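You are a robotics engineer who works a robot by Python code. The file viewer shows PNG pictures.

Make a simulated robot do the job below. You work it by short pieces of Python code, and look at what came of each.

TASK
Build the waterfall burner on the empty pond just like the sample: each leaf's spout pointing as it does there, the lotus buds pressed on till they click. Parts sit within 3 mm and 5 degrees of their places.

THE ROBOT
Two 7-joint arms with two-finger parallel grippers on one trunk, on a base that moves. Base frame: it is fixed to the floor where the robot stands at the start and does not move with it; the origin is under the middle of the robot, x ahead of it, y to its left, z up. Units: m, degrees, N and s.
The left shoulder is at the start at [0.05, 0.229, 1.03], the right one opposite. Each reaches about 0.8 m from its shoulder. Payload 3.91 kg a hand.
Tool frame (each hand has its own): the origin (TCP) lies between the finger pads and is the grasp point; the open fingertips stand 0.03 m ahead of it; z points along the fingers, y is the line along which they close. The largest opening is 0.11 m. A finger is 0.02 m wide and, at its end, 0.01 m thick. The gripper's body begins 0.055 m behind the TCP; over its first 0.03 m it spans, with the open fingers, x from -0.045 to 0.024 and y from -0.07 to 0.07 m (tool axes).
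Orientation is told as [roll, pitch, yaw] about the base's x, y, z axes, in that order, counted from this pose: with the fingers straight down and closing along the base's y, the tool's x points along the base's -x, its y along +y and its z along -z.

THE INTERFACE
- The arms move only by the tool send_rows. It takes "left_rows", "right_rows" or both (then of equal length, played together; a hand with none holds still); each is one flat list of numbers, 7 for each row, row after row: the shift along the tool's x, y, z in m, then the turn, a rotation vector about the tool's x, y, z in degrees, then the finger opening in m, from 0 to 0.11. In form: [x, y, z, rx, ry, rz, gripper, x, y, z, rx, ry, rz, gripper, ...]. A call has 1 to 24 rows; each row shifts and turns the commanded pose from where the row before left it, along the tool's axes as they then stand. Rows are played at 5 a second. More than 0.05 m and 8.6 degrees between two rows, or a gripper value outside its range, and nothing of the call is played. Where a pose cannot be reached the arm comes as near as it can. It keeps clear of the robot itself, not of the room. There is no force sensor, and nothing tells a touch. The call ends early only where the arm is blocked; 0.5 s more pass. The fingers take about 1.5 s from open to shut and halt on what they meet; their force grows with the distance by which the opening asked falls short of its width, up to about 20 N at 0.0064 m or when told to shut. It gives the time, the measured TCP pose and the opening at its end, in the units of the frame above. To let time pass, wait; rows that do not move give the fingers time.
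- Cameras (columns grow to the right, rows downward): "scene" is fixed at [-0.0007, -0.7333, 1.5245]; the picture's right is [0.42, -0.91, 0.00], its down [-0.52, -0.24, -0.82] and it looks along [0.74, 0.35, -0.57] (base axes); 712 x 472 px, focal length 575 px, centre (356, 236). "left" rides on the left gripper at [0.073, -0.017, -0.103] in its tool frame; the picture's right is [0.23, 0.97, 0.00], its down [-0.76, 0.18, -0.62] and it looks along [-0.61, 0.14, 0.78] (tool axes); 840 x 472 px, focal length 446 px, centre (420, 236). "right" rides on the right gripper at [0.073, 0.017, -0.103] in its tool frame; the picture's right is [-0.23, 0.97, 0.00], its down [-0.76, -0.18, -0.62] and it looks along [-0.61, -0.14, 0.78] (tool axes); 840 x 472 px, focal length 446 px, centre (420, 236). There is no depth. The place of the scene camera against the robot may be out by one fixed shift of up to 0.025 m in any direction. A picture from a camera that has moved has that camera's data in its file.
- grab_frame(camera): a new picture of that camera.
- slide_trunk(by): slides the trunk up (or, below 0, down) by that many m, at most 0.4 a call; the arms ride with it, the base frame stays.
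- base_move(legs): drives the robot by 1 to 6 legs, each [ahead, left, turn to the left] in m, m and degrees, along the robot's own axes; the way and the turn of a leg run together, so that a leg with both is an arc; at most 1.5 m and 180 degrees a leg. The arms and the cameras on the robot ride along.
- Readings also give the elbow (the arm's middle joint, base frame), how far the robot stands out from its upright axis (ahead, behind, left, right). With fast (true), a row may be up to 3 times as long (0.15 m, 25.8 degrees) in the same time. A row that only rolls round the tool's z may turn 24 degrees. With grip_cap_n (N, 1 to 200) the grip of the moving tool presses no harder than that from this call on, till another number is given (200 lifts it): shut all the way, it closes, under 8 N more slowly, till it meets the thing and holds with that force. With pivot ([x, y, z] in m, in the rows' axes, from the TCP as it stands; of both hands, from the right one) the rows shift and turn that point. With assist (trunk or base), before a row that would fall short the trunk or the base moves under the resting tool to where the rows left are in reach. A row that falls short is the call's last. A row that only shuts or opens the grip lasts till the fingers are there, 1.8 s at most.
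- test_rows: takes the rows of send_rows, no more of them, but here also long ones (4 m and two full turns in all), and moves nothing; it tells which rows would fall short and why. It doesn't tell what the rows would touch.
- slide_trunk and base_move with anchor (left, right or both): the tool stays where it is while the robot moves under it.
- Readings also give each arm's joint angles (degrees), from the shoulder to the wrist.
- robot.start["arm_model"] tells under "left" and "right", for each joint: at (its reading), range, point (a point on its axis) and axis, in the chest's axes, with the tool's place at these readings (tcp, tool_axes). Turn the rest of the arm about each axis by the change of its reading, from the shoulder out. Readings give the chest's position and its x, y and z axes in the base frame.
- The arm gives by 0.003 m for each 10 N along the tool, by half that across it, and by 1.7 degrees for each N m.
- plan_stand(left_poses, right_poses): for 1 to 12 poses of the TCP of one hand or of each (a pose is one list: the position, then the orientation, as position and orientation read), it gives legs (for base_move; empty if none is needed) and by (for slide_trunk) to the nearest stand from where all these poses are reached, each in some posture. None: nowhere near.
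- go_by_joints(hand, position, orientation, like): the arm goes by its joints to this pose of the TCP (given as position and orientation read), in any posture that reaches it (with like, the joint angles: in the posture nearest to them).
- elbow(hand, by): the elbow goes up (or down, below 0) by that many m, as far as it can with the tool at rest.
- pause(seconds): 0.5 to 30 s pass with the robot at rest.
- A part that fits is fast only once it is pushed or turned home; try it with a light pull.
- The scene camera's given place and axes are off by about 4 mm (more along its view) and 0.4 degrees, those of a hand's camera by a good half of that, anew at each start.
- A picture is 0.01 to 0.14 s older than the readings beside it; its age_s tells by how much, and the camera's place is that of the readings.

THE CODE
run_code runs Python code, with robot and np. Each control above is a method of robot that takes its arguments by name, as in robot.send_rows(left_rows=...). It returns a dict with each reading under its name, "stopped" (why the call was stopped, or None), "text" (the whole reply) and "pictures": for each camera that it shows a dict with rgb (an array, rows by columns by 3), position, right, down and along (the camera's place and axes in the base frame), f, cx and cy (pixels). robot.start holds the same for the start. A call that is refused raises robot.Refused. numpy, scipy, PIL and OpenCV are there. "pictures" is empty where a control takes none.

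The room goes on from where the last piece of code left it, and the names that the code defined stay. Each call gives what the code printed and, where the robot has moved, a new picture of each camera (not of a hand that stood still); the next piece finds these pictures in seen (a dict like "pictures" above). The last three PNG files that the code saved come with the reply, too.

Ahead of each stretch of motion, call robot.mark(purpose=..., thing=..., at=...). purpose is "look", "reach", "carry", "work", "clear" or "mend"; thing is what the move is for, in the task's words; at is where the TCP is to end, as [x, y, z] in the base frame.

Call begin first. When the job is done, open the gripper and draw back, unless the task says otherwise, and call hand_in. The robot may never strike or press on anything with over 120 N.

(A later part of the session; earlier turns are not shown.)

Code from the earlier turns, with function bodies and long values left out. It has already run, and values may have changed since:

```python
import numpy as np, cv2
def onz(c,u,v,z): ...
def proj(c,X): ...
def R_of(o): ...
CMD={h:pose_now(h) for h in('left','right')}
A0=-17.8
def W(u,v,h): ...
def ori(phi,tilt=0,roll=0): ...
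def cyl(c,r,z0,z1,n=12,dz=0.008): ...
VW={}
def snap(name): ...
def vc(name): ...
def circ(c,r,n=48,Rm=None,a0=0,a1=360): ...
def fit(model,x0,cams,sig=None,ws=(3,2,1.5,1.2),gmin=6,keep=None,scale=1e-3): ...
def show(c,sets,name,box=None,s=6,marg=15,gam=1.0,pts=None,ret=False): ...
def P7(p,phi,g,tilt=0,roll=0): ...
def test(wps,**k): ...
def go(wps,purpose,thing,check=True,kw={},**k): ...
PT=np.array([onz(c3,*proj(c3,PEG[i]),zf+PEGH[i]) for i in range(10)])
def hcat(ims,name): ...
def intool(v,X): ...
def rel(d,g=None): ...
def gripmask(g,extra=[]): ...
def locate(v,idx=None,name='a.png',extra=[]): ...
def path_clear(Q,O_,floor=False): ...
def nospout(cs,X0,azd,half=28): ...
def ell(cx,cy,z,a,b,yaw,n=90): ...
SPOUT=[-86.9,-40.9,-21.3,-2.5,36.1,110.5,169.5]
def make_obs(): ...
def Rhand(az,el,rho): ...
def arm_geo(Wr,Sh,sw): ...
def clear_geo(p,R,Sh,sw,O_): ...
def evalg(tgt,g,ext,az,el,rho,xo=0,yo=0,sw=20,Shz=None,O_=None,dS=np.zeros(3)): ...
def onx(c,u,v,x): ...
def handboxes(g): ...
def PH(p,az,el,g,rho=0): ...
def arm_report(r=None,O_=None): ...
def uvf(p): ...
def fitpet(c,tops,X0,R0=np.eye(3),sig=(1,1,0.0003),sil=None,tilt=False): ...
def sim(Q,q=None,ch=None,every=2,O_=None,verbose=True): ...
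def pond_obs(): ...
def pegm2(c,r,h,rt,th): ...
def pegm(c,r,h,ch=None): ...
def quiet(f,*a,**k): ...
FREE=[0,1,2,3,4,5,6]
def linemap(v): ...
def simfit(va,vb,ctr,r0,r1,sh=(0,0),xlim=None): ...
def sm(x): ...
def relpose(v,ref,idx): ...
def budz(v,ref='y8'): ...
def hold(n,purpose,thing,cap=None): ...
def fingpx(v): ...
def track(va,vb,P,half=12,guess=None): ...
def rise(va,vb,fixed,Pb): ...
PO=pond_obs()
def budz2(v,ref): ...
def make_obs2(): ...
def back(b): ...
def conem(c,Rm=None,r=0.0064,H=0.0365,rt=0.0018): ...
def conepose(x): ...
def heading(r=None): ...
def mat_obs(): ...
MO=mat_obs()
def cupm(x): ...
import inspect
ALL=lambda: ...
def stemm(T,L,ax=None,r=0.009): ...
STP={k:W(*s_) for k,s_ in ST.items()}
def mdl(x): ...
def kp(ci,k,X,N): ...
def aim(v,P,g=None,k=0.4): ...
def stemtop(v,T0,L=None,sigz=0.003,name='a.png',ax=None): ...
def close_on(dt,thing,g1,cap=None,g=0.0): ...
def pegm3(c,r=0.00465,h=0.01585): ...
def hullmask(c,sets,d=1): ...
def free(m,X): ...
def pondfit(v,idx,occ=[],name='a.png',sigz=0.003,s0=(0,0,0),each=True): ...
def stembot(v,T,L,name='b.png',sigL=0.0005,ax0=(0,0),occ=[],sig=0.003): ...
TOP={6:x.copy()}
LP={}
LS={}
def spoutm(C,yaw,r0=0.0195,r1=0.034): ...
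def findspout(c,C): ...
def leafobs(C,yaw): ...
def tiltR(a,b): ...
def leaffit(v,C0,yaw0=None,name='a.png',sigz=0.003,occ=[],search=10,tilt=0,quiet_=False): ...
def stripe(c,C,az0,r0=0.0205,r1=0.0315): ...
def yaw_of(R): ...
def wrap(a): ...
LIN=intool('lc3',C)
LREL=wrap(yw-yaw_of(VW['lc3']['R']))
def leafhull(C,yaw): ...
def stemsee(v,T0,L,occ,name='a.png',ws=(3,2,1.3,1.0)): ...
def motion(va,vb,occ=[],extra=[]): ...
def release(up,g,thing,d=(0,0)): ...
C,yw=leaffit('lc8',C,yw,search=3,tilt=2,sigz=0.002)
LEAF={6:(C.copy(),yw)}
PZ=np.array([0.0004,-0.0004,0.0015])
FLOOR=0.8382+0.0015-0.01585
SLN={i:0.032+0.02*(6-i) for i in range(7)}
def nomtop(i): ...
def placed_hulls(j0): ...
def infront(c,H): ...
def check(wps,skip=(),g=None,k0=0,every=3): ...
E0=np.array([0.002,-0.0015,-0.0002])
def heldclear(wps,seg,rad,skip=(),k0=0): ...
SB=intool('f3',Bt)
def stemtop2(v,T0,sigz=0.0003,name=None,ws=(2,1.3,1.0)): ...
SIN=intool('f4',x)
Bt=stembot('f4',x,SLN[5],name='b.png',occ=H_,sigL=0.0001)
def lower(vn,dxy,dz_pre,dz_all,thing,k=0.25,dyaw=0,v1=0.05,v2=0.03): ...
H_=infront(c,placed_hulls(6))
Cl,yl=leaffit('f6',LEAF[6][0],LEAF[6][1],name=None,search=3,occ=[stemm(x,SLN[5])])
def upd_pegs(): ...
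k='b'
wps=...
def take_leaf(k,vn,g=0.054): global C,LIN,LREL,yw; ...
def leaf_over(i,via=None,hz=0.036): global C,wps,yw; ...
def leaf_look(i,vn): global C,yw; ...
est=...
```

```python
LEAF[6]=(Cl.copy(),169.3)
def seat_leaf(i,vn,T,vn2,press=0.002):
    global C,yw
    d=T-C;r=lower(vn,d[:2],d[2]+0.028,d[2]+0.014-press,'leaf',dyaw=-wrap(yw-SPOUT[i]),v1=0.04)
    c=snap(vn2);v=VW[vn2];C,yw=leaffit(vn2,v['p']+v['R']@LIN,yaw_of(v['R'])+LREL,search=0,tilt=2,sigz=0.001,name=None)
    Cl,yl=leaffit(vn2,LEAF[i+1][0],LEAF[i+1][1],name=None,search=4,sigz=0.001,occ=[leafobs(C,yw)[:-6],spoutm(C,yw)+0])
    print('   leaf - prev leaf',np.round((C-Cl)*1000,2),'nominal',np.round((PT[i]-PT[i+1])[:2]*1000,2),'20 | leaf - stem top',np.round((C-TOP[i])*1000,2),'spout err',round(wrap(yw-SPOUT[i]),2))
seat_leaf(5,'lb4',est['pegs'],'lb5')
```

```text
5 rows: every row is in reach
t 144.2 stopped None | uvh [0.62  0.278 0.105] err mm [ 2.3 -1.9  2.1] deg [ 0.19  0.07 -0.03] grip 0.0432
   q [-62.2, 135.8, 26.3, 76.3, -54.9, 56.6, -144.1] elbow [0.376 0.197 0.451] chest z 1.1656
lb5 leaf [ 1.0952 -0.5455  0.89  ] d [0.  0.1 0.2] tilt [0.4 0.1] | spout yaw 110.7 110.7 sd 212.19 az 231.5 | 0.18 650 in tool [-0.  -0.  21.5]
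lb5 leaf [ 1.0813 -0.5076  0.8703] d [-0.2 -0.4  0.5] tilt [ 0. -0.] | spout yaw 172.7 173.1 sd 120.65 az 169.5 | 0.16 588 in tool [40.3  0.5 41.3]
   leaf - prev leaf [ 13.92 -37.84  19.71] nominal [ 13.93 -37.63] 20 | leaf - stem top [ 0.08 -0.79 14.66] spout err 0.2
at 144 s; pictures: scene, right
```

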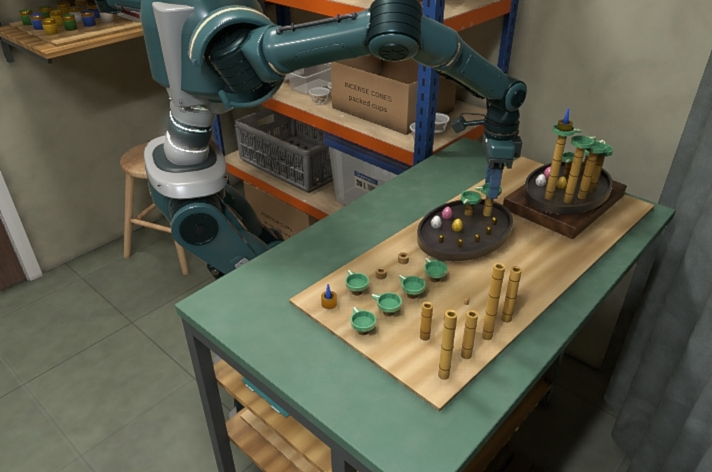

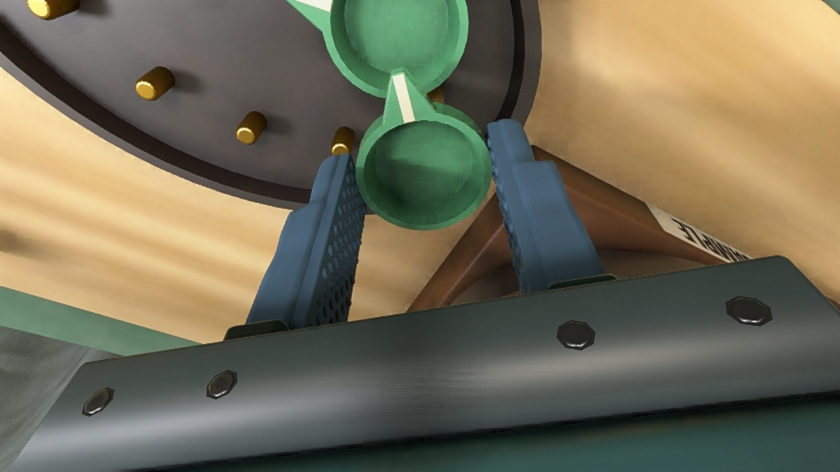

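```python
def leaf_done(i,vn,up=0.001):
    global C,yw
    release(up,0.056,'leaf')
    c=snap(vn);C,yw=leaffit(vn,C,yw,search=4,tilt=2,sigz=0.002,name=None)
    Cl,yl=leaffit(vn,LEAF[i+1][0],LEAF[i+1][1],name=None,search=4,sigz=0.001,occ=[leafobs(C,yw)[:-6],spoutm(C,yw)])
    print('   leaf - prev leaf',np.round((C-Cl)*1000,2),'nominal',np.round((PT[i]-PT[i+1])[:2]*1000,2),'spout err',round(wrap(yw-SPOUT[i]),2))
    LEAF[i]=(C.copy(),yw);PO['lf%d'%i]=leafobs(C,yw)
leaf_done(5,'lb6')
print(handboxes(0.036))
hv=STP['A']+[0,0,0.048]-E0
wps=[(rel([0,0,0.034]),0.018,0.12),(P7(hv+[0.04,0.025,0.02],98,0.036),0.03,0.22),(P7(hv,105,0.036),0,0.12)]
check(wps,k0=2);test(wps);print(path_clear([P7(STP['A']+[0,0,0.010],105,0.028)],{k_:v_ for k_,v_ in ALL().items() if k_!='A'}))
```

```text
t 144.9 stopped None | uvh [0.62  0.278 0.105] err mm [ 2.2 -1.8  0.7] deg [ 0.19  0.07 -0.03] grip 0.0565
   q [-62.2, 135.8, 26.2, 76.4, -54.9, 56.5, -144.0] elbow [0.376 0.197 0.451] chest z 1.1655
lb6 leaf [ 1.0948 -0.545   0.8902] d [-0.4  0.5  0.2] tilt [ 0.2 -0.1] | spout yaw 110.6 110.6 sd 212.07 az 231.6 | 0.15 799 in tool [ 0.5 -0.2 20.9]
lb6 leaf [ 1.0812 -0.5075  0.8703] d [-0.2 -0.4  0.6] tilt [ 0. -0.] | spout yaw 172.3 172.8 sd 124.56 az 169.9 | 0.14 586 in tool [40.2  0.5 40.9]
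   leaf - prev leaf [ 13.59 -37.42  19.87] nominal [ 13.93 -37.63] spout err 0.11
{'body': ((-0.025, -0.051, -0.102), (0.025, 0.051, -0.055)), 'bump': ((-0.046, -0.02, -0.102), (-0.024, 0.02, -0.065)), 'cam': ((0.055, -0.008, -0.14), (0.105, 0.042, -0.088)), 'f+': ((-0.01, 0.018, -0.06), (0.01, 0.032799999999999996, 0.003)), 'f-': ((-0.01, -0.032799999999999996, -0.06), (0.01, -0.018, 0.003)), 't+': ((-0.01, 0.018, 0), (0.01, 0.028499999999999998, 0.03)), 't-': ((-0.01, -0.028499999999999998, 0), (0.01, -0.018, 0.03))}
13 rows; hand [(0.019, 't+', 'A'), (0.021, 't-', 'A'), (0.022, 't+', 'A')] arm [(0.132, 'wrist', 'Stop')] 
   joints min [ -53.  114.  -61.   83.  -67.   52. -140.    0.] max [  12.  131.   22.   98.  -49.   61. -129.    0.]
13 rows: every row is in reach
[(0.033, 'bump', 'B'), (0.04, 'body', 'D'), (0.05, 'body', 'B')]
at 145 s; pictures: scene, right
```

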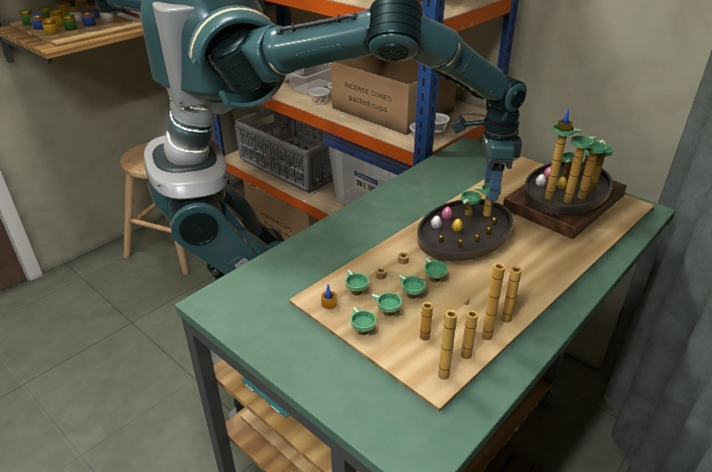

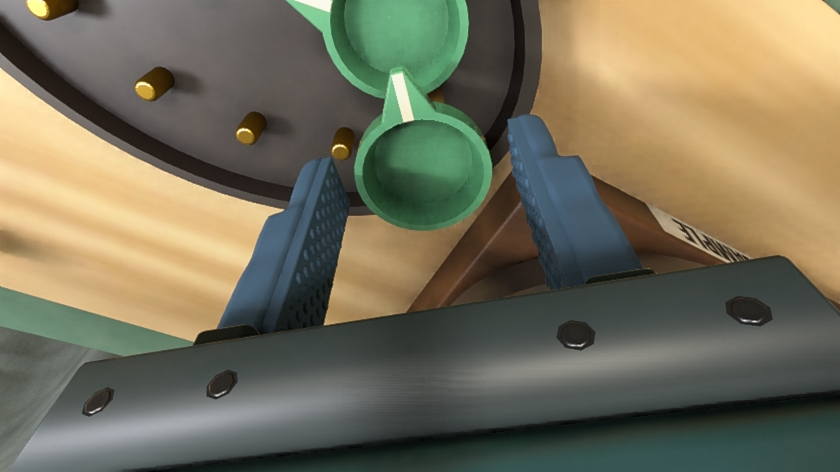

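```python
def stem_see(k,vn,L):
    """top of a loose stem from its whole outline and its bore"""
    x=quiet(stemtop,vn,STP[k],sigz=0.0003,name=None);x=onz(vc(vn),*proj(vc(vn),x),STP[k][2])
    x=stemtop2(vn,x,sigz=0.0007,name=None);B=stembot(vn,x,L,name=None,sigL=0.005,sig=0.0002)
    show(vc(vn),[stemm(x,x[2]-B[2]),circ(x-[0,0,0.001],0.00525)],'a.png',marg=25,s=6)
    return x
r=go(wps,'reach','third stem')
c=snap('a1');x=stem_see('A','a1',SLN[4])
```

```text
13 rows: every row is in reach
t 148.1 stopped None | uvh [0.236 0.397 0.121] err mm [ 1.5 -0.9 -1.7] deg [ 0.2  -0.25 -0.2 ] grip 0.0367
   q [14.9, 115.3, -61.1, 82.0, -52.1, 55.0, -137.6] elbow [0.137 0.169 0.476] chest z 1.166
a1 top [ 0.6927 -0.5409  0.8798] in tool [ 2.000e-02 -1.050e+00  4.805e+01] 0.16 191
a1 bottom [ 0.6927 -0.5413  0.8081] lean mm [ 3.000e-02 -3.300e-01  7.171e+01] 0.27 138
at 148 s; pictures: scene, right, a.png
```

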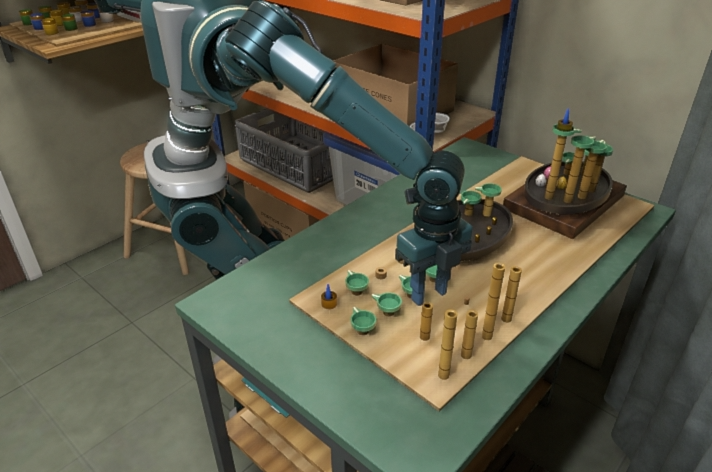

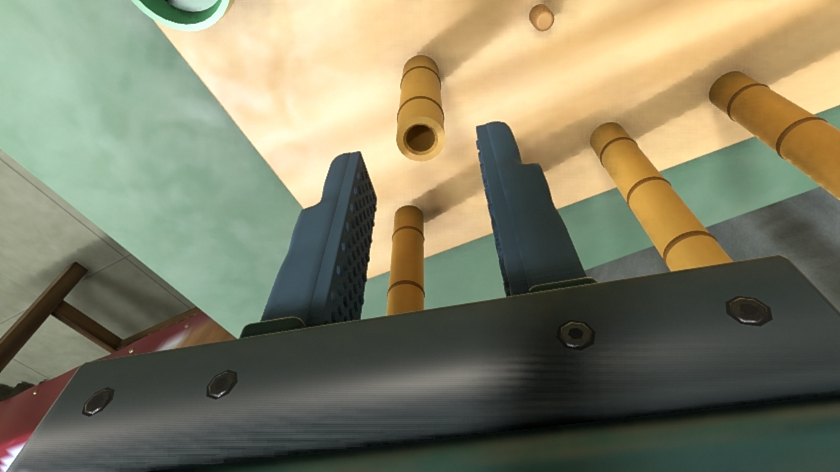

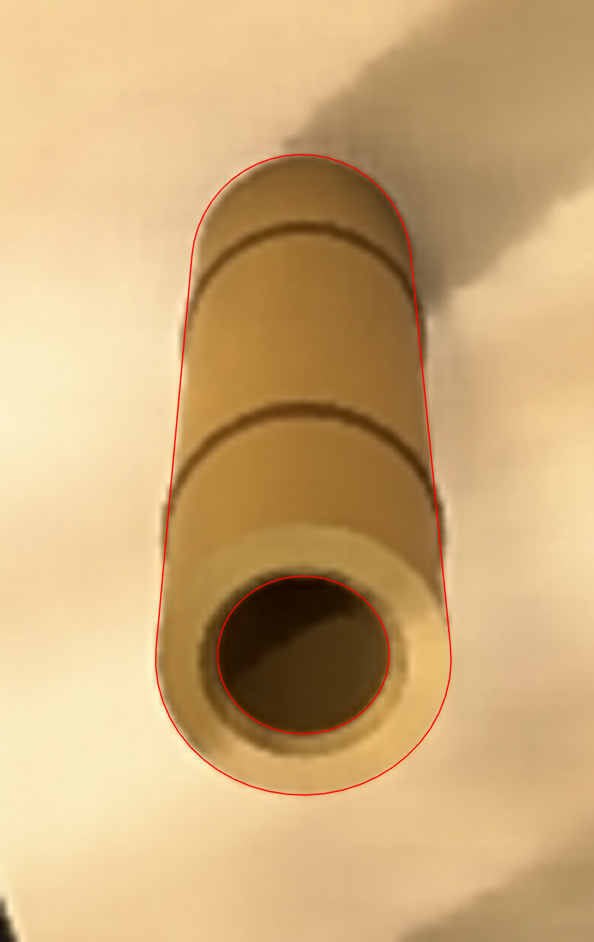

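```python
ZMAT=0.8083
def stemfoot(vn,k,L):
    c=vc(vn);T0=np.r_[STP[k][:2],ZMAT+L];m=cv2.dilate(gripmask(VW[vn]['grip']),np.ones((5,5),np.uint8));Ls=min(L,0.05)
    qt=proj(c,T0-[0,0,L-Ls]);qb=proj(c,T0-[0,0,L]);dirn=(qt-qb)/np.linalg.norm(qt-qb)
    z,e,n=fit(lambda z:[stemm([z[0],z[1],ZMAT+Ls],Ls)],T0[:2],c,sig=[.005,.005],keep=lambda ci,k_,X,N:free(m,X)&(N@dirn<0.3),ws=(5,3,2,1.3,1.0),gmin=4)
    print(k,'foot d',np.round((z-T0[:2])*1000,1),round(e,2),n);return np.r_[z,ZMAT+L],show(c,[stemm(np.r_[z,ZMAT+Ls],Ls)],None,marg=15,s=4,ret=True)
ims=[]
for i,k in((3,'C'),(1,'B'),(0,'D'),(2,'E')):
    if k=='E':continue
    T_,im_=stemfoot('a1',k,SLN[i]);ims.append(im_);STP[k]=T_;MO[k]=cyl(T_,0.0095,ZMAT,T_[2],12,0.005)
hcat(ims,'b.png')
def take_stem(k,i,vn,x0,thing):
    global SIN,SB,x
    v=VW[vn];P=x0-v['R']@[0,0,0.010];q=aim(vn,P,0.028,k=0.3);qa=q.copy();qa[:3]=P
    cl=path_clear([qa],{n_:v_ for n_,v_ in ALL().items() if n_!=k});print(cl);assert cl[0][0]>0.005
    go([(q,0,0.08)],'reach',thing)
    n2=vn[:-1]+'2';snap(n2);x=quiet(stemtop,n2,x0,sigz=0.0003,name=None);x=stemtop2(n2,onz(vc(n2),*proj(vc(n2),x),x0[2]),sigz=0.0007);t=intool(n2,x)
    assert abs(t[0])<0.003 and abs(t[1])<0.003 and 0.007<t[2]<0.013,t
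    dt=[t[0],t[1],0] if np.hypot(t[0],t[1])>0.0007 else [0,0,0]
    close_on(dt,thing,0.024)
    n3=vn[:-1]+'3';snap(n3);x=stemtop2(n3,VW[n3]['p']+VW[n3]['R']@[t[0]-dt[0],0,t[2]],sigz=0.0003);B=stembot(n3,x,SLN[i],name='a.png',sigL=0.0001)
    SIN=intool(n3,x);SB=intool(n3,B);print('in hand top',np.round(SIN*1000,1),'bottom',np.round(SB*1000,1));del MO[k]
take_stem('A',4,'a1',x,'third stem')
```

```text
numpy/_core/fromnumeric.py:3860: RuntimeWarning: Mean of empty slice.
  return _methods._mean(a, axis=axis, dtype=dtype,
numpy/_core/_methods.py:144: RuntimeWarning: invalid value encountered in scalar divide
  ret = ret.dtype.type(ret / rcount)
C foot d [0. 0.] nan 0
B foot d [1.  0.1] 0.23 160
D foot d [-0.2  0.2] 0.21 181
[(0.032, 'bump', 'B'), (0.041, 'body', 'D'), (0.049, 'body', 'B')]
4 rows: every row is in reach
t 149.6 stopped None | uvh [0.237 0.396 0.083] err mm [ 3.9 -1.  -2. ] deg [ 0.28 -0.3  -0.1 ] grip 0.0279
   q [13.7, 110.9, -62.7, 80.6, -53.7, 51.1, -137.0] elbow [0.138 0.179 0.456] chest z 1.166
a2 top [ 0.6937 -0.5414  0.8802] in tool [-1.29 -0.29  9.31] 0.14 219
t 150.7 stopped None | uvh [0.236 0.399 0.083] err mm [ 3.  -3.  -1.4] deg [ 0.28 -0.3  -0.1 ] grip 0.0177
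   q [13.8, 110.6, -62.6, 79.9, -53.6, 51.4, -137.5] elbow [0.137 0.18  0.453] chest z 1.166
a3 top [ 0.6932 -0.5421  0.8806] in tool [ 1.07 -0.22  9.34] 0.16 137
a3 bottom [ 0.6937 -0.5424  0.8086] lean mm [ 0.41 -0.25 72.  ] 0.21 147
in hand top [ 1.1 -0.2  9.3] bottom [ 0.6  0.2 81.3]
at 151 s; pictures: scene, right, b.png, a.png
```

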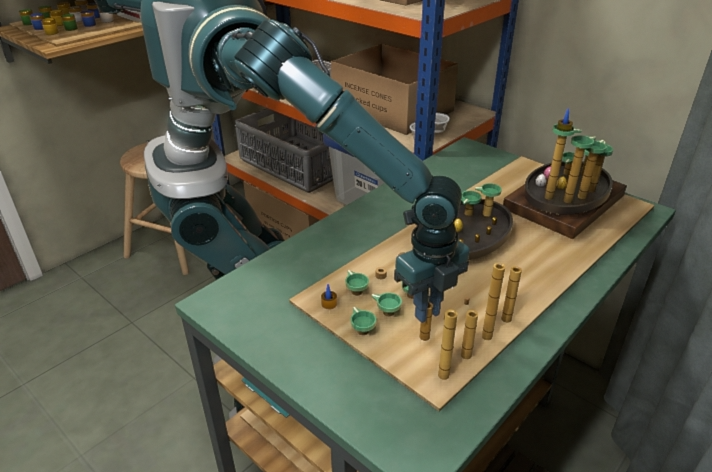

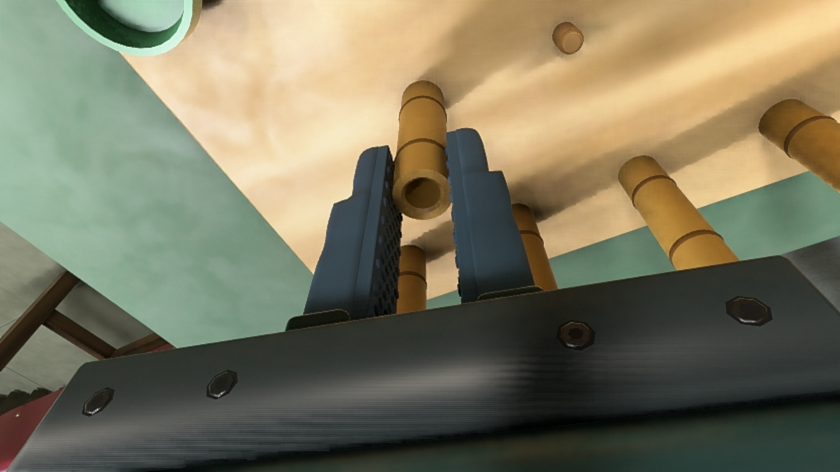

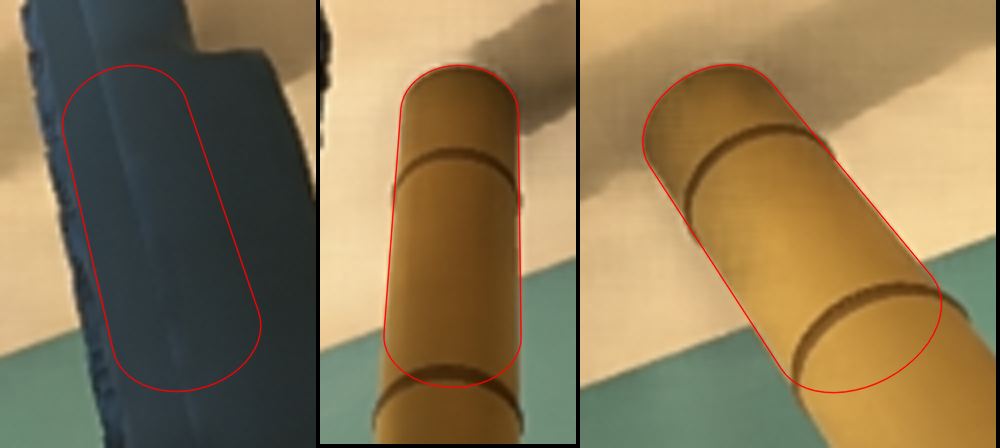

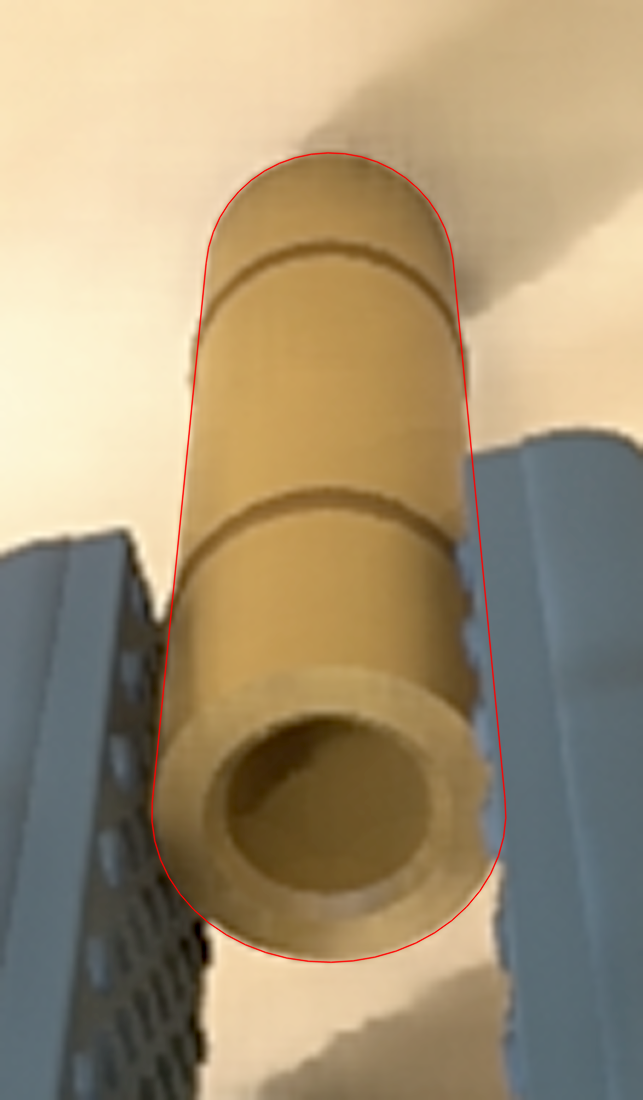

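```python
def stem_over(i,ph,viauv,thing,lift=0.058,dphi=-4):
    global wps
    R_=R_of(ori(ph));hv=PT[i]+PZ+[0,0,0.013]-R_@SB-E0
    via=W(*viauv,0);via[2]=hv[2]+0.013
    wps=[(rel([0,0,0.02]),0,0.06),(rel([0,0,lift]),0.03,0.16),(P7(via,ph+dphi,0),0.03,0.22),(P7(hv,ph,0),0,0.09)]
    a=check(wps,g=0.018);b=heldclear(wps,[SIN,SB],0.0095);return min(a,b)
def stem_look(i,vn):
    global x,Bt,SIN,H_
    c=snap(vn);v=VW[vn];x=stemtop2(vn,v['p']+v['R']@SIN,sigz=0.0002);SIN=intool(vn,x)
    H_=infront(c,placed_hulls(i+1));B0=v['p']+v['R']@SB
    Bt=stembot(vn,x,SLN[i],name=None,occ=H_,sigL=0.0001,ax0=(B0-x)[:2]);print('   bottom in tool',np.round(intool(vn,Bt)*1000,2),'was',np.round(SB*1000,2))
    occ=[stemm(x,SLN[i],x-Bt)]+H_;est={}
    try:est['pegs']=pondfit(vn,FREE,occ,s0=(0.0004,-0.0004,0.0008),sigz=0.0003,each=False)[i]
    except Exception as e:print('no pegs',e)
    try:est['own peg']=pondfit(vn,[i],occ,s0=(0.0004,-0.0004,0.0008),sigz=0.00001,each=False)[i]
    except Exception as e:print('own peg hidden')
    try:
        Cl,yl=leaffit(vn,LEAF[i+1][0],LEAF[i+1][1],name=None,search=4,sigz=0.001,occ=[stemm(x,0.03)]);est['prev leaf']=np.r_[(PT[i]-PT[i+1]+Cl)[:2],Cl[2]-0.014-SLN[i+1]+0.01585]
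    except Exception as e:print('prev leaf hidden')
    est['reading']=PT[i]+PZ
    for n_,T in est.items():print('   peg - bottom by',n_,np.round((T-Bt)*1000,2))
    P=est.get('own peg',est['reading']);q=proj(c,Bt);box=[int(q[0]-60),max(0,int(q[1]-60)),int(q[0]+60),int(q[1]+70)]
    hcat([show(c,[stemm(x,SLN[i],x-Bt),pegm3(P)],None,box=box,s=7,ret=True,gam=0.7),show(c,[],None,box=box,s=7,ret=True,gam=0.7)],'a.png')
    return est
if stem_over(4,145,(0.555,0.328),'third stem')>0.006:
    r=go(wps,'carry','third stem');est=stem_look(4,'a4')
```

```text
14 rows; hand [(0.016, 't-', 'lf5'), (0.02, 't+', 'lf5'), (0.02, 't-', 'lf5')] arm [(0.117, 'fore2', 'Stop')] 
   joints min [ -54.  112.  -63.   75.  -60.   51. -138.    0.] max [ 15. 139.  12.  89. -42.  59. -61.   0.]
   held [(0.008, 'lf5'), (0.013, 'pegs'), (0.022, 'st5'), (0.032, 'lf6')]
14 rows: every row is in reach
t 154.0 stopped None | uvh [0.596 0.313 0.129] err mm [ 2.3 -4.5  1. ] deg [ 0.48  0.15 -0.2 ] grip 0.0176
   q [-56.2, 137.3, 15.4, 73.5, -44.4, 56.6, -60.5] elbow [0.37  0.188 0.474] chest z 1.1667
a4 top [ 1.0636 -0.5699  0.9265] in tool [ 0.98 -0.18  9.24] 0.18 141
a4 bottom [ 1.0631 -0.5698  0.8545] lean mm [-0.47  0.1  72.  ] 0.31 133
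   bottom in tool [ 0.53  0.15 81.25] was [ 0.62  0.19 81.34]
a4 pegs [0] shift mm [-0.2  -1.32  0.77] yaw 0.0 0.22 76
code118:12: RuntimeWarning: Mean of empty slice.
  ctr=PT[idx].mean(0)
numpy/_core/_methods.py:136: RuntimeWarning: invalid value encountered in divide
  ret = um.true_divide(
a4 pegs [] shift mm [ 0.4 -0.4  0.8] yaw 0.0 nan 0
a4 leaf [ 1.0945 -0.5459  0.8898] d [-0.4 -0.9 -0.3] tilt [-0. -0.] | spout yaw 110.6 110.6 sd 163.97 az 231.6 | 0.14 728 in tool [ 37.5 -13.8  46. ]
   peg - bottom by pegs [ -1.43   0.64 -15.53]
   peg - bottom by own peg [nan nan nan]
   peg - bottom by prev leaf [ -1.17   0.52 -14.78]
   peg - bottom by reading [ -0.83   1.56 -14.8 ]
Traceback (most recent call last):
  File "code148", line 27, in <module>
    r=go(wps,'carry','third stem');est=stem_look(4,'a4')
                                       ~~~~~~~~~^^^^^^^^
  File "code148", line 24, in stem_look
    hcat([show(c,[stemm(x,SLN[i],x-Bt),pegm3(P)],None,box=box,s=7,ret=True,gam=0.7),show(c,[],None,box=box,s=7,ret=True,gam=0.7)],'a.png')
          ~~~~^^^^^^^^^^^^^^^^^^^^^^^^^^^^^^^^^^^^^^^^^^^^^^^^^^^^^^^^^^^^^^^^^^^^^
  File "code26", line 74, in show
    if len(q)>2:q=q[ConvexHull(q).vertices]
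                    ~~~~~~~~~~^^^
ValueError: Points cannot contain NaN
at 154 s; pictures: scene, right
```

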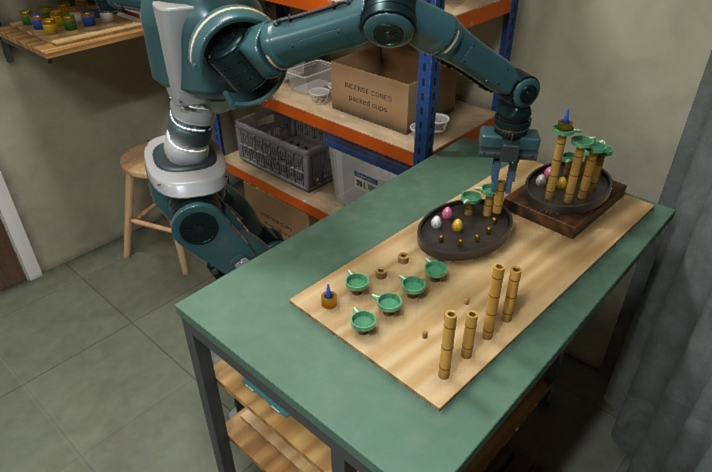

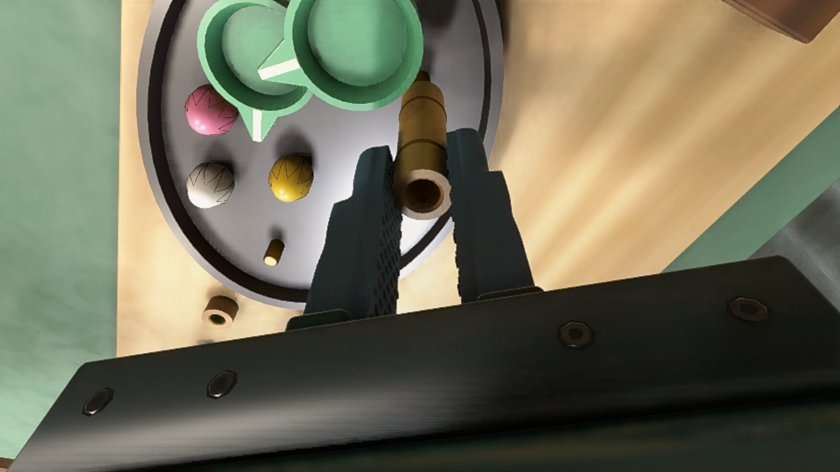

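```python
src=inspect.getsource(pondfit).replace("    ctr=PT[idx].mean(0)","    if not idx:raise ValueError('none in view')\n    ctr=PT[idx].mean(0)").replace(">0.15 and",">0.1 and");exec(src)
c=vc('a4');P=Bt+[-0.0012,0.0006,-0.015];q=proj(c,Bt);box=[int(q[0]-40),max(0,int(q[1]-45)),int(q[0]+40),int(q[1]+40)]
hcat([show(c,[stemm(x,SLN[4],x-Bt),pegm3(P)],None,box=box,s=9,ret=True,gam=0.6),show(c,[],None,box=box,s=9,ret=True,gam=0.6)],'a.png')
Cl,yl=leaffit('a4',LEAF[6][0],LEAF[6][1],name=None,search=4,sigz=0.001,occ=placed_hulls(5)[1:3])
```

```text
a4 leaf [ 1.0808 -0.5086  0.87  ] d [-0.7 -1.4  0.3] tilt [-0.  0.] | spout yaw 169.4 169.5 sd 146.53 az 172.8 | 0.11 564 in tool [ 35.3 -53.4  66.2]
at 154 s; pictures: a.png
```

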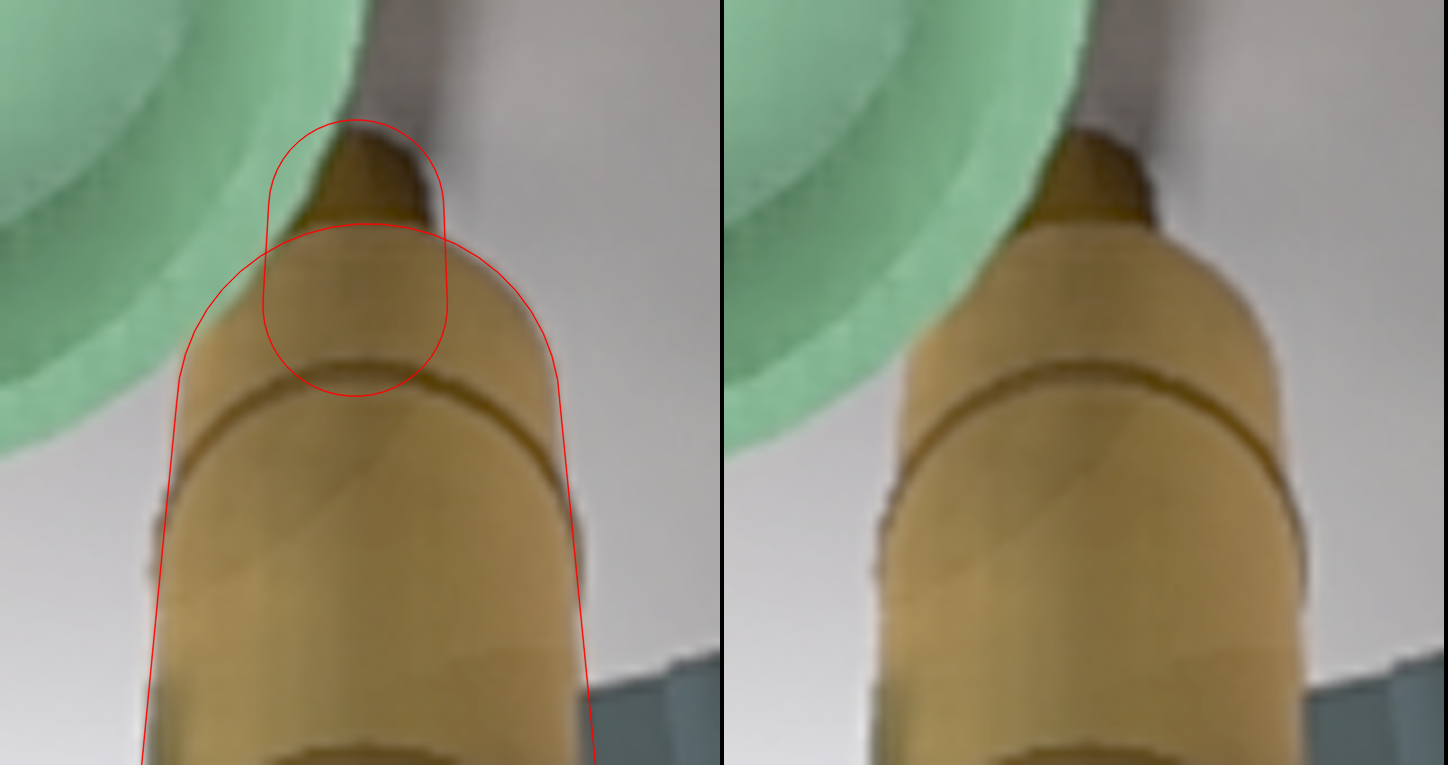

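```python
def nudge(vn,d,thing,k=0.35,sp=0.04):
    return go([(aim(vn,VW[vn]['p']+np.array(d),k=k),0,sp)],'carry',thing)
r=nudge('a4',[-0.0013,0.0011,-0.011],'third stem')
est=stem_look(4,'a5')
```

```text
2 rows: every row is in reach
t 154.7 stopped None | uvh [0.596 0.312 0.119] err mm [ 3.2 -3.7  1.8] deg [ 0.48  0.15 -0.2 ] grip 0.0176
   q [-57.5, 137.1, 15.5, 73.6, -44.6, 55.3, -60.5] elbow [0.372 0.19  0.47 ] chest z 1.1667
a5 top [ 1.0622 -0.5689  0.9159] in tool [ 1.04 -0.21  9.21] 0.18 141
a5 bottom [ 1.0616 -0.5688  0.8439] lean mm [-5.7e-01  1.0e-02  7.2e+01] 0.36 111
   bottom in tool [ 0.5   0.14 81.22] was [ 0.62  0.19 81.34]
a5 pegs [0] shift mm [-0.23 -0.5   0.77] yaw 0.0 0.22 80
own peg hidden
a5 leaf [ 1.0947 -0.5454  0.89  ] d [-0.1 -0.4 -0.2] tilt [-0. -0.] | spout yaw 110.5 110.5 sd 173.53 az 231.7 | 0.16 786 in tool [ 39.  -13.   35.2]
   peg - bottom by pegs [ 0.08  0.54 -4.98]
   peg - bottom by prev leaf [ 0.57  0.08 -4.08]
   peg - bottom by reading [ 0.71  0.64 -4.25]
at 155 s; pictures: scene, right, a.png
```

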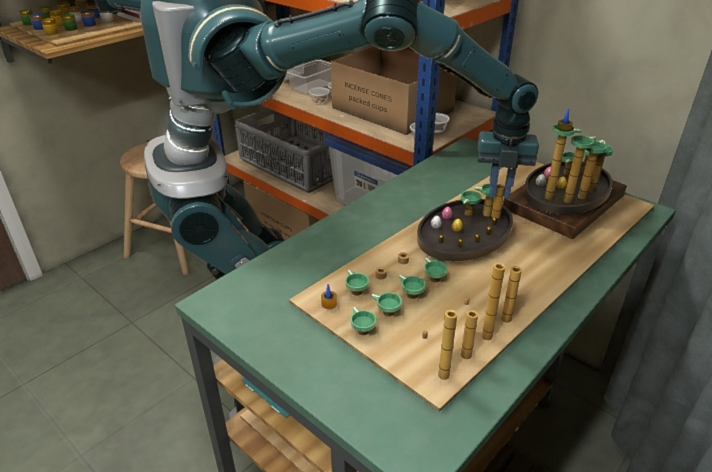

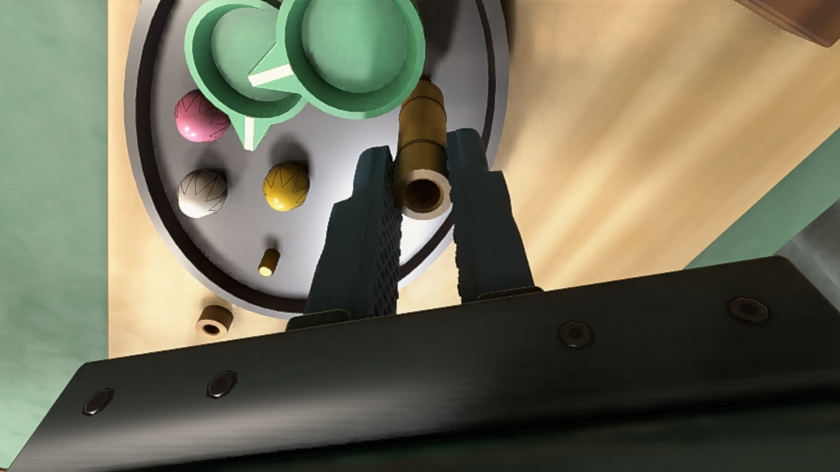

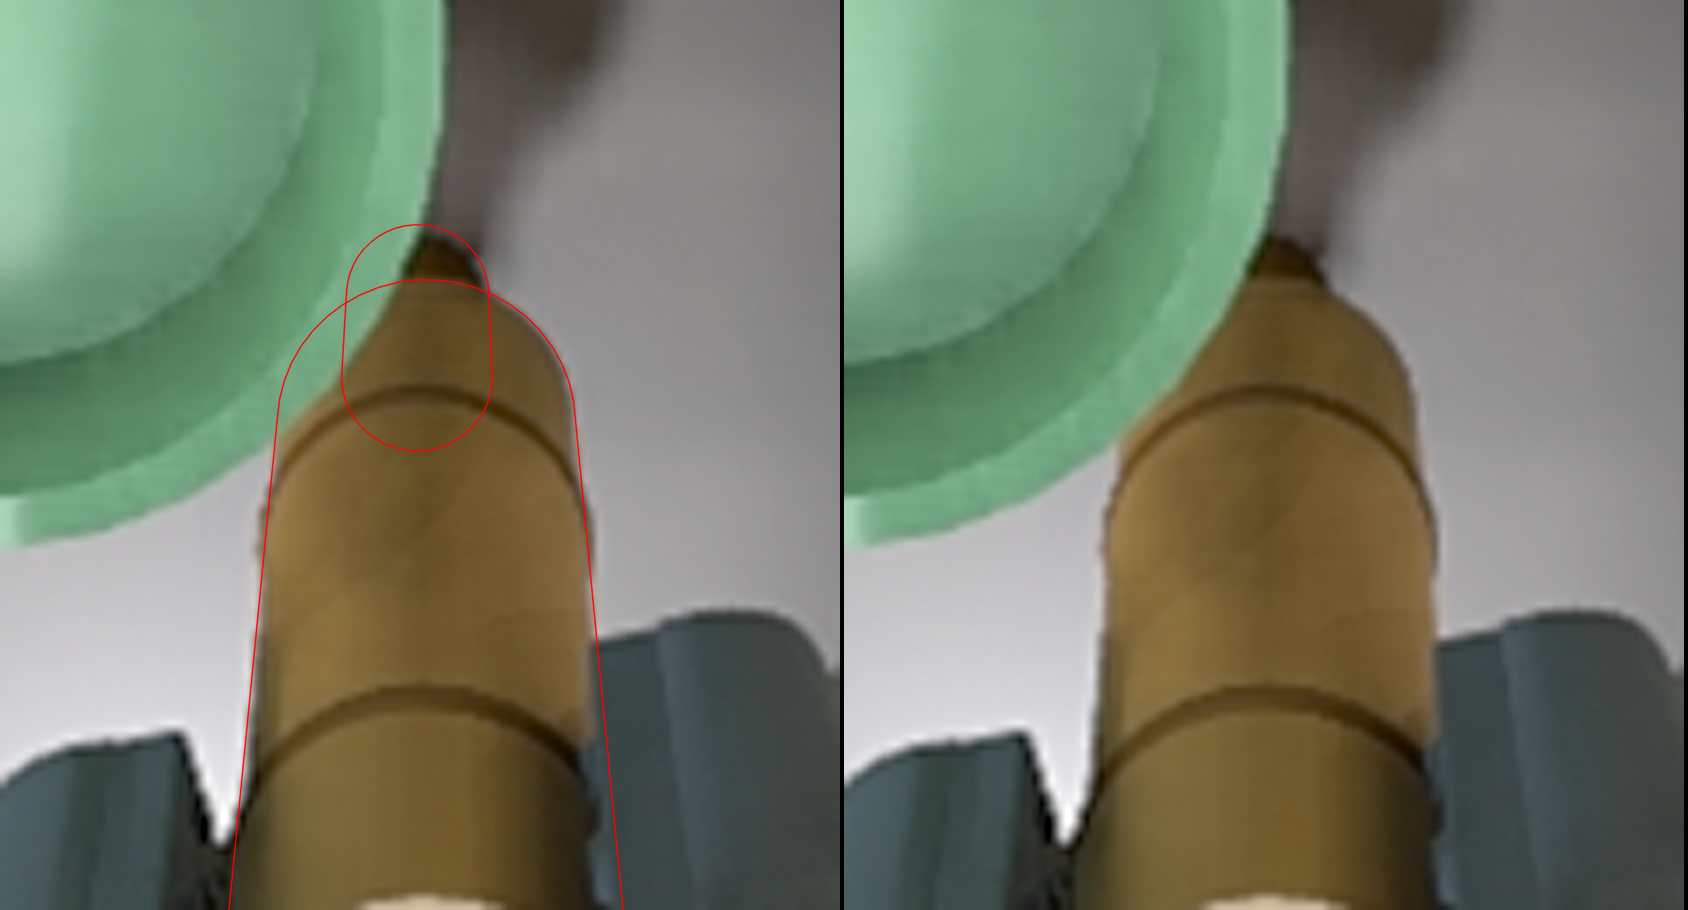

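```python
def seat_stem(i,vn,dxy,dz_peg,vn2,thing,press=0.0017,k=0.15):
    global x,Cl
    r=lower(vn,dxy,min(dz_peg+0.003,-0.001),dz_peg-0.01585-press,thing,k=k,v1=0.04)
    c=snap(vn2);v=VW[vn2];x=stemtop2(vn2,v['p']+v['R']@SIN,sigz=0.0005)
    Cl,yl=leaffit(vn2,LEAF[i+1][0],LEAF[i+1][1],name=None,search=4,sigz=0.001,occ=[stemm(x,0.005)])
    print('   top - prev leaf',np.round((x-Cl)*1000,2),'nominal',np.round((PT[i]-PT[i+1])[:2]*1000,2),'6')
seat_stem(4,'a5',(0.0002,0.0004),-0.0042,'a6','third stem')
```

```text
5 rows: every row is in reach
t 156.0 stopped None | uvh [0.595 0.31  0.098] err mm [ 2.6 -1.8  1.8] deg [ 0.48  0.15 -0.2 ] grip 0.0176
   q [-60.6, 137.3, 16.0, 72.9, -44.5, 52.9, -60.5] elbow [0.38  0.194 0.457] chest z 1.1667
a6 top [ 1.0631 -0.5677  0.8949] in tool [ 1.42 -0.15  8.67] 0.17 146
a6 leaf [ 1.095  -0.5453  0.8894] d [ 0.2 -0.3 -0.8] tilt [-0. -0.] | spout yaw 110.6 110.6 sd 183.2 az 231.6 | 0.17 970 in tool [ 38.5 -12.2  14.3]
   top - prev leaf [-31.92 -22.41   5.51] nominal [-32.51 -23.38] 6
at 156 s; pictures: scene, right
```

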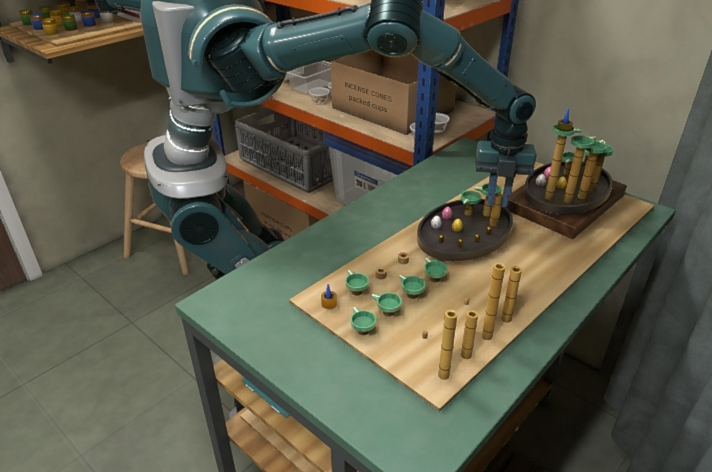

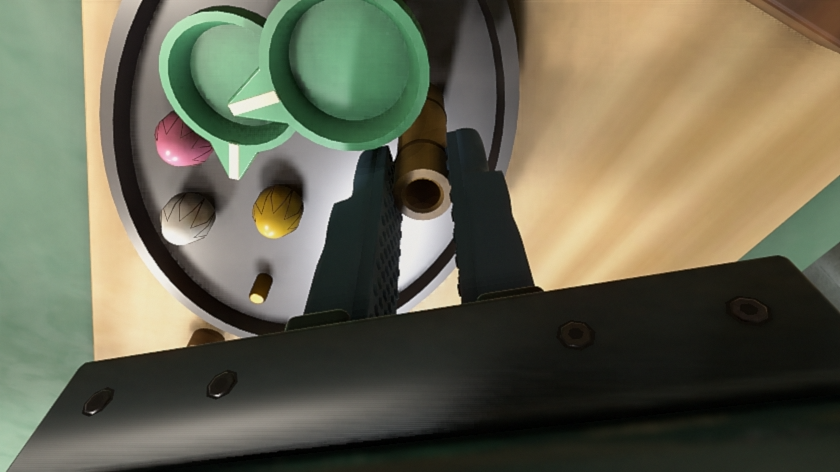

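```python
def stem_done(i,vn,thing,up=0.0008):
    global x,Cl
    release(up,0.026,thing)
    c=snap(vn);x0=x.copy();x=quiet(stemtop,vn,x0,sigz=0.0003,name=None);x=stemtop2(vn,onz(c,*proj(c,x),x0[2]),sigz=0.001,name='b.png')
    try:
        Cl,yl=leaffit(vn,LEAF[i+1][0],LEAF[i+1][1],name=None,search=4,sigz=0.001,occ=[stemm(x,0.005)]);LEAF[i+1]=(Cl.copy(),LEAF[i+1][1])
        print('   top - prev leaf',np.round((x-Cl)*1000,2),'nominal',np.round((PT[i]-PT[i+1])[:2]*1000,2),'6')
    except Exception as e:print('prev leaf hidden')
    TOP[i]=x.copy();FREE.remove(i);PO['st%d'%i]=cyl(x,0.0092,FLOOR,x[2],16,0.004);upd_pegs()
    return intool(vn,x)
def to_leaf(k,via=[],lead=(0.03,-0.01,0.024)):
    global wps
    ph=(A0-LS[k]-180)%360;hv=LP[k]+[0,0,0.048]-E0
    wps=[(rel([0,0,0.026]),0,0.10),(rel([0,0,0.042]),0.016,0.16)]+via+[(P7(hv+lead,ph,0.054),0.03,0.22),(P7(hv,ph,0.054),0,0.12)]
    return check(wps,k0=2)
t=stem_done(4,'a7','third stem')
k='g';LS[k]=A0-287.5
if abs(t[1])<0.0028 and to_leaf(k,[(P7(W(0.50,0.315,0.135),130,0.04),0.05,0.22)])>0.008:
    r=go(wps,'reach','leaf');c=snap('lg1');LP[k],LS[k]=leaffit('lg1',LP[k],LS[k],sigz=0.001)
```

```text
t 156.7 stopped None | uvh [0.594 0.311 0.097] err mm [ 1.7 -2.7  0.4] deg [ 0.51  0.05 -0.2 ] grip 0.0262
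   q [-60.8, 137.3, 16.1, 72.7, -44.4, 53.0, -60.7] elbow [0.379 0.191 0.458] chest z 1.1667
a7 top [ 1.0624 -0.5667  0.8944] in tool [ 0.56 -1.61  8.97] 0.18 204
a7 leaf [ 1.0952 -0.5445  0.8893] d [ 0.4  0.5 -0.9] tilt [-0. -0.] | spout yaw 110.6 110.6 sd 184.49 az 231.6 | 0.18 979 in tool [ 38.4 -13.2  14.3]
   top - prev leaf [-32.8  -22.18   5.16] nominal [-32.51 -23.38] 6
10 rows; hand [(0.013, 't+', 'st4'), (0.016, 't-', 'st4'), (0.018, 't+', 'Lg')] arm [(0.125, 'fore2', 'Stop')] 
   joints min [ -53.  115.  -33.   78.  -66.   45. -102.    0.] max [-10. 136.  13. 101. -46.  56. -61.   0.]
10 rows: every row is in reach
t 159.3 stopped None | uvh [0.374 0.316 0.079] err mm [ 2.4 -2.6 -1.6] deg [ 0.52 -0.12  0.2 ] grip 0.0539
   q [-8.9, 112.6, -32.1, 99.8, -68.0, 48.0, -101.6] elbow [0.184 0.195 0.467] chest z 1.1662
lg1 leaf [ 0.849  -0.5064  0.8374] d [ 0.1 -1.4 -1.1] tilt [0. 0.] | spout yaw -306.4 -306.4 sd 175.64 az 288.6 | 0.13 776 in tool [-1.   0.7 48.3]
at 159 s; pictures: scene, right, b.png, a.png
```

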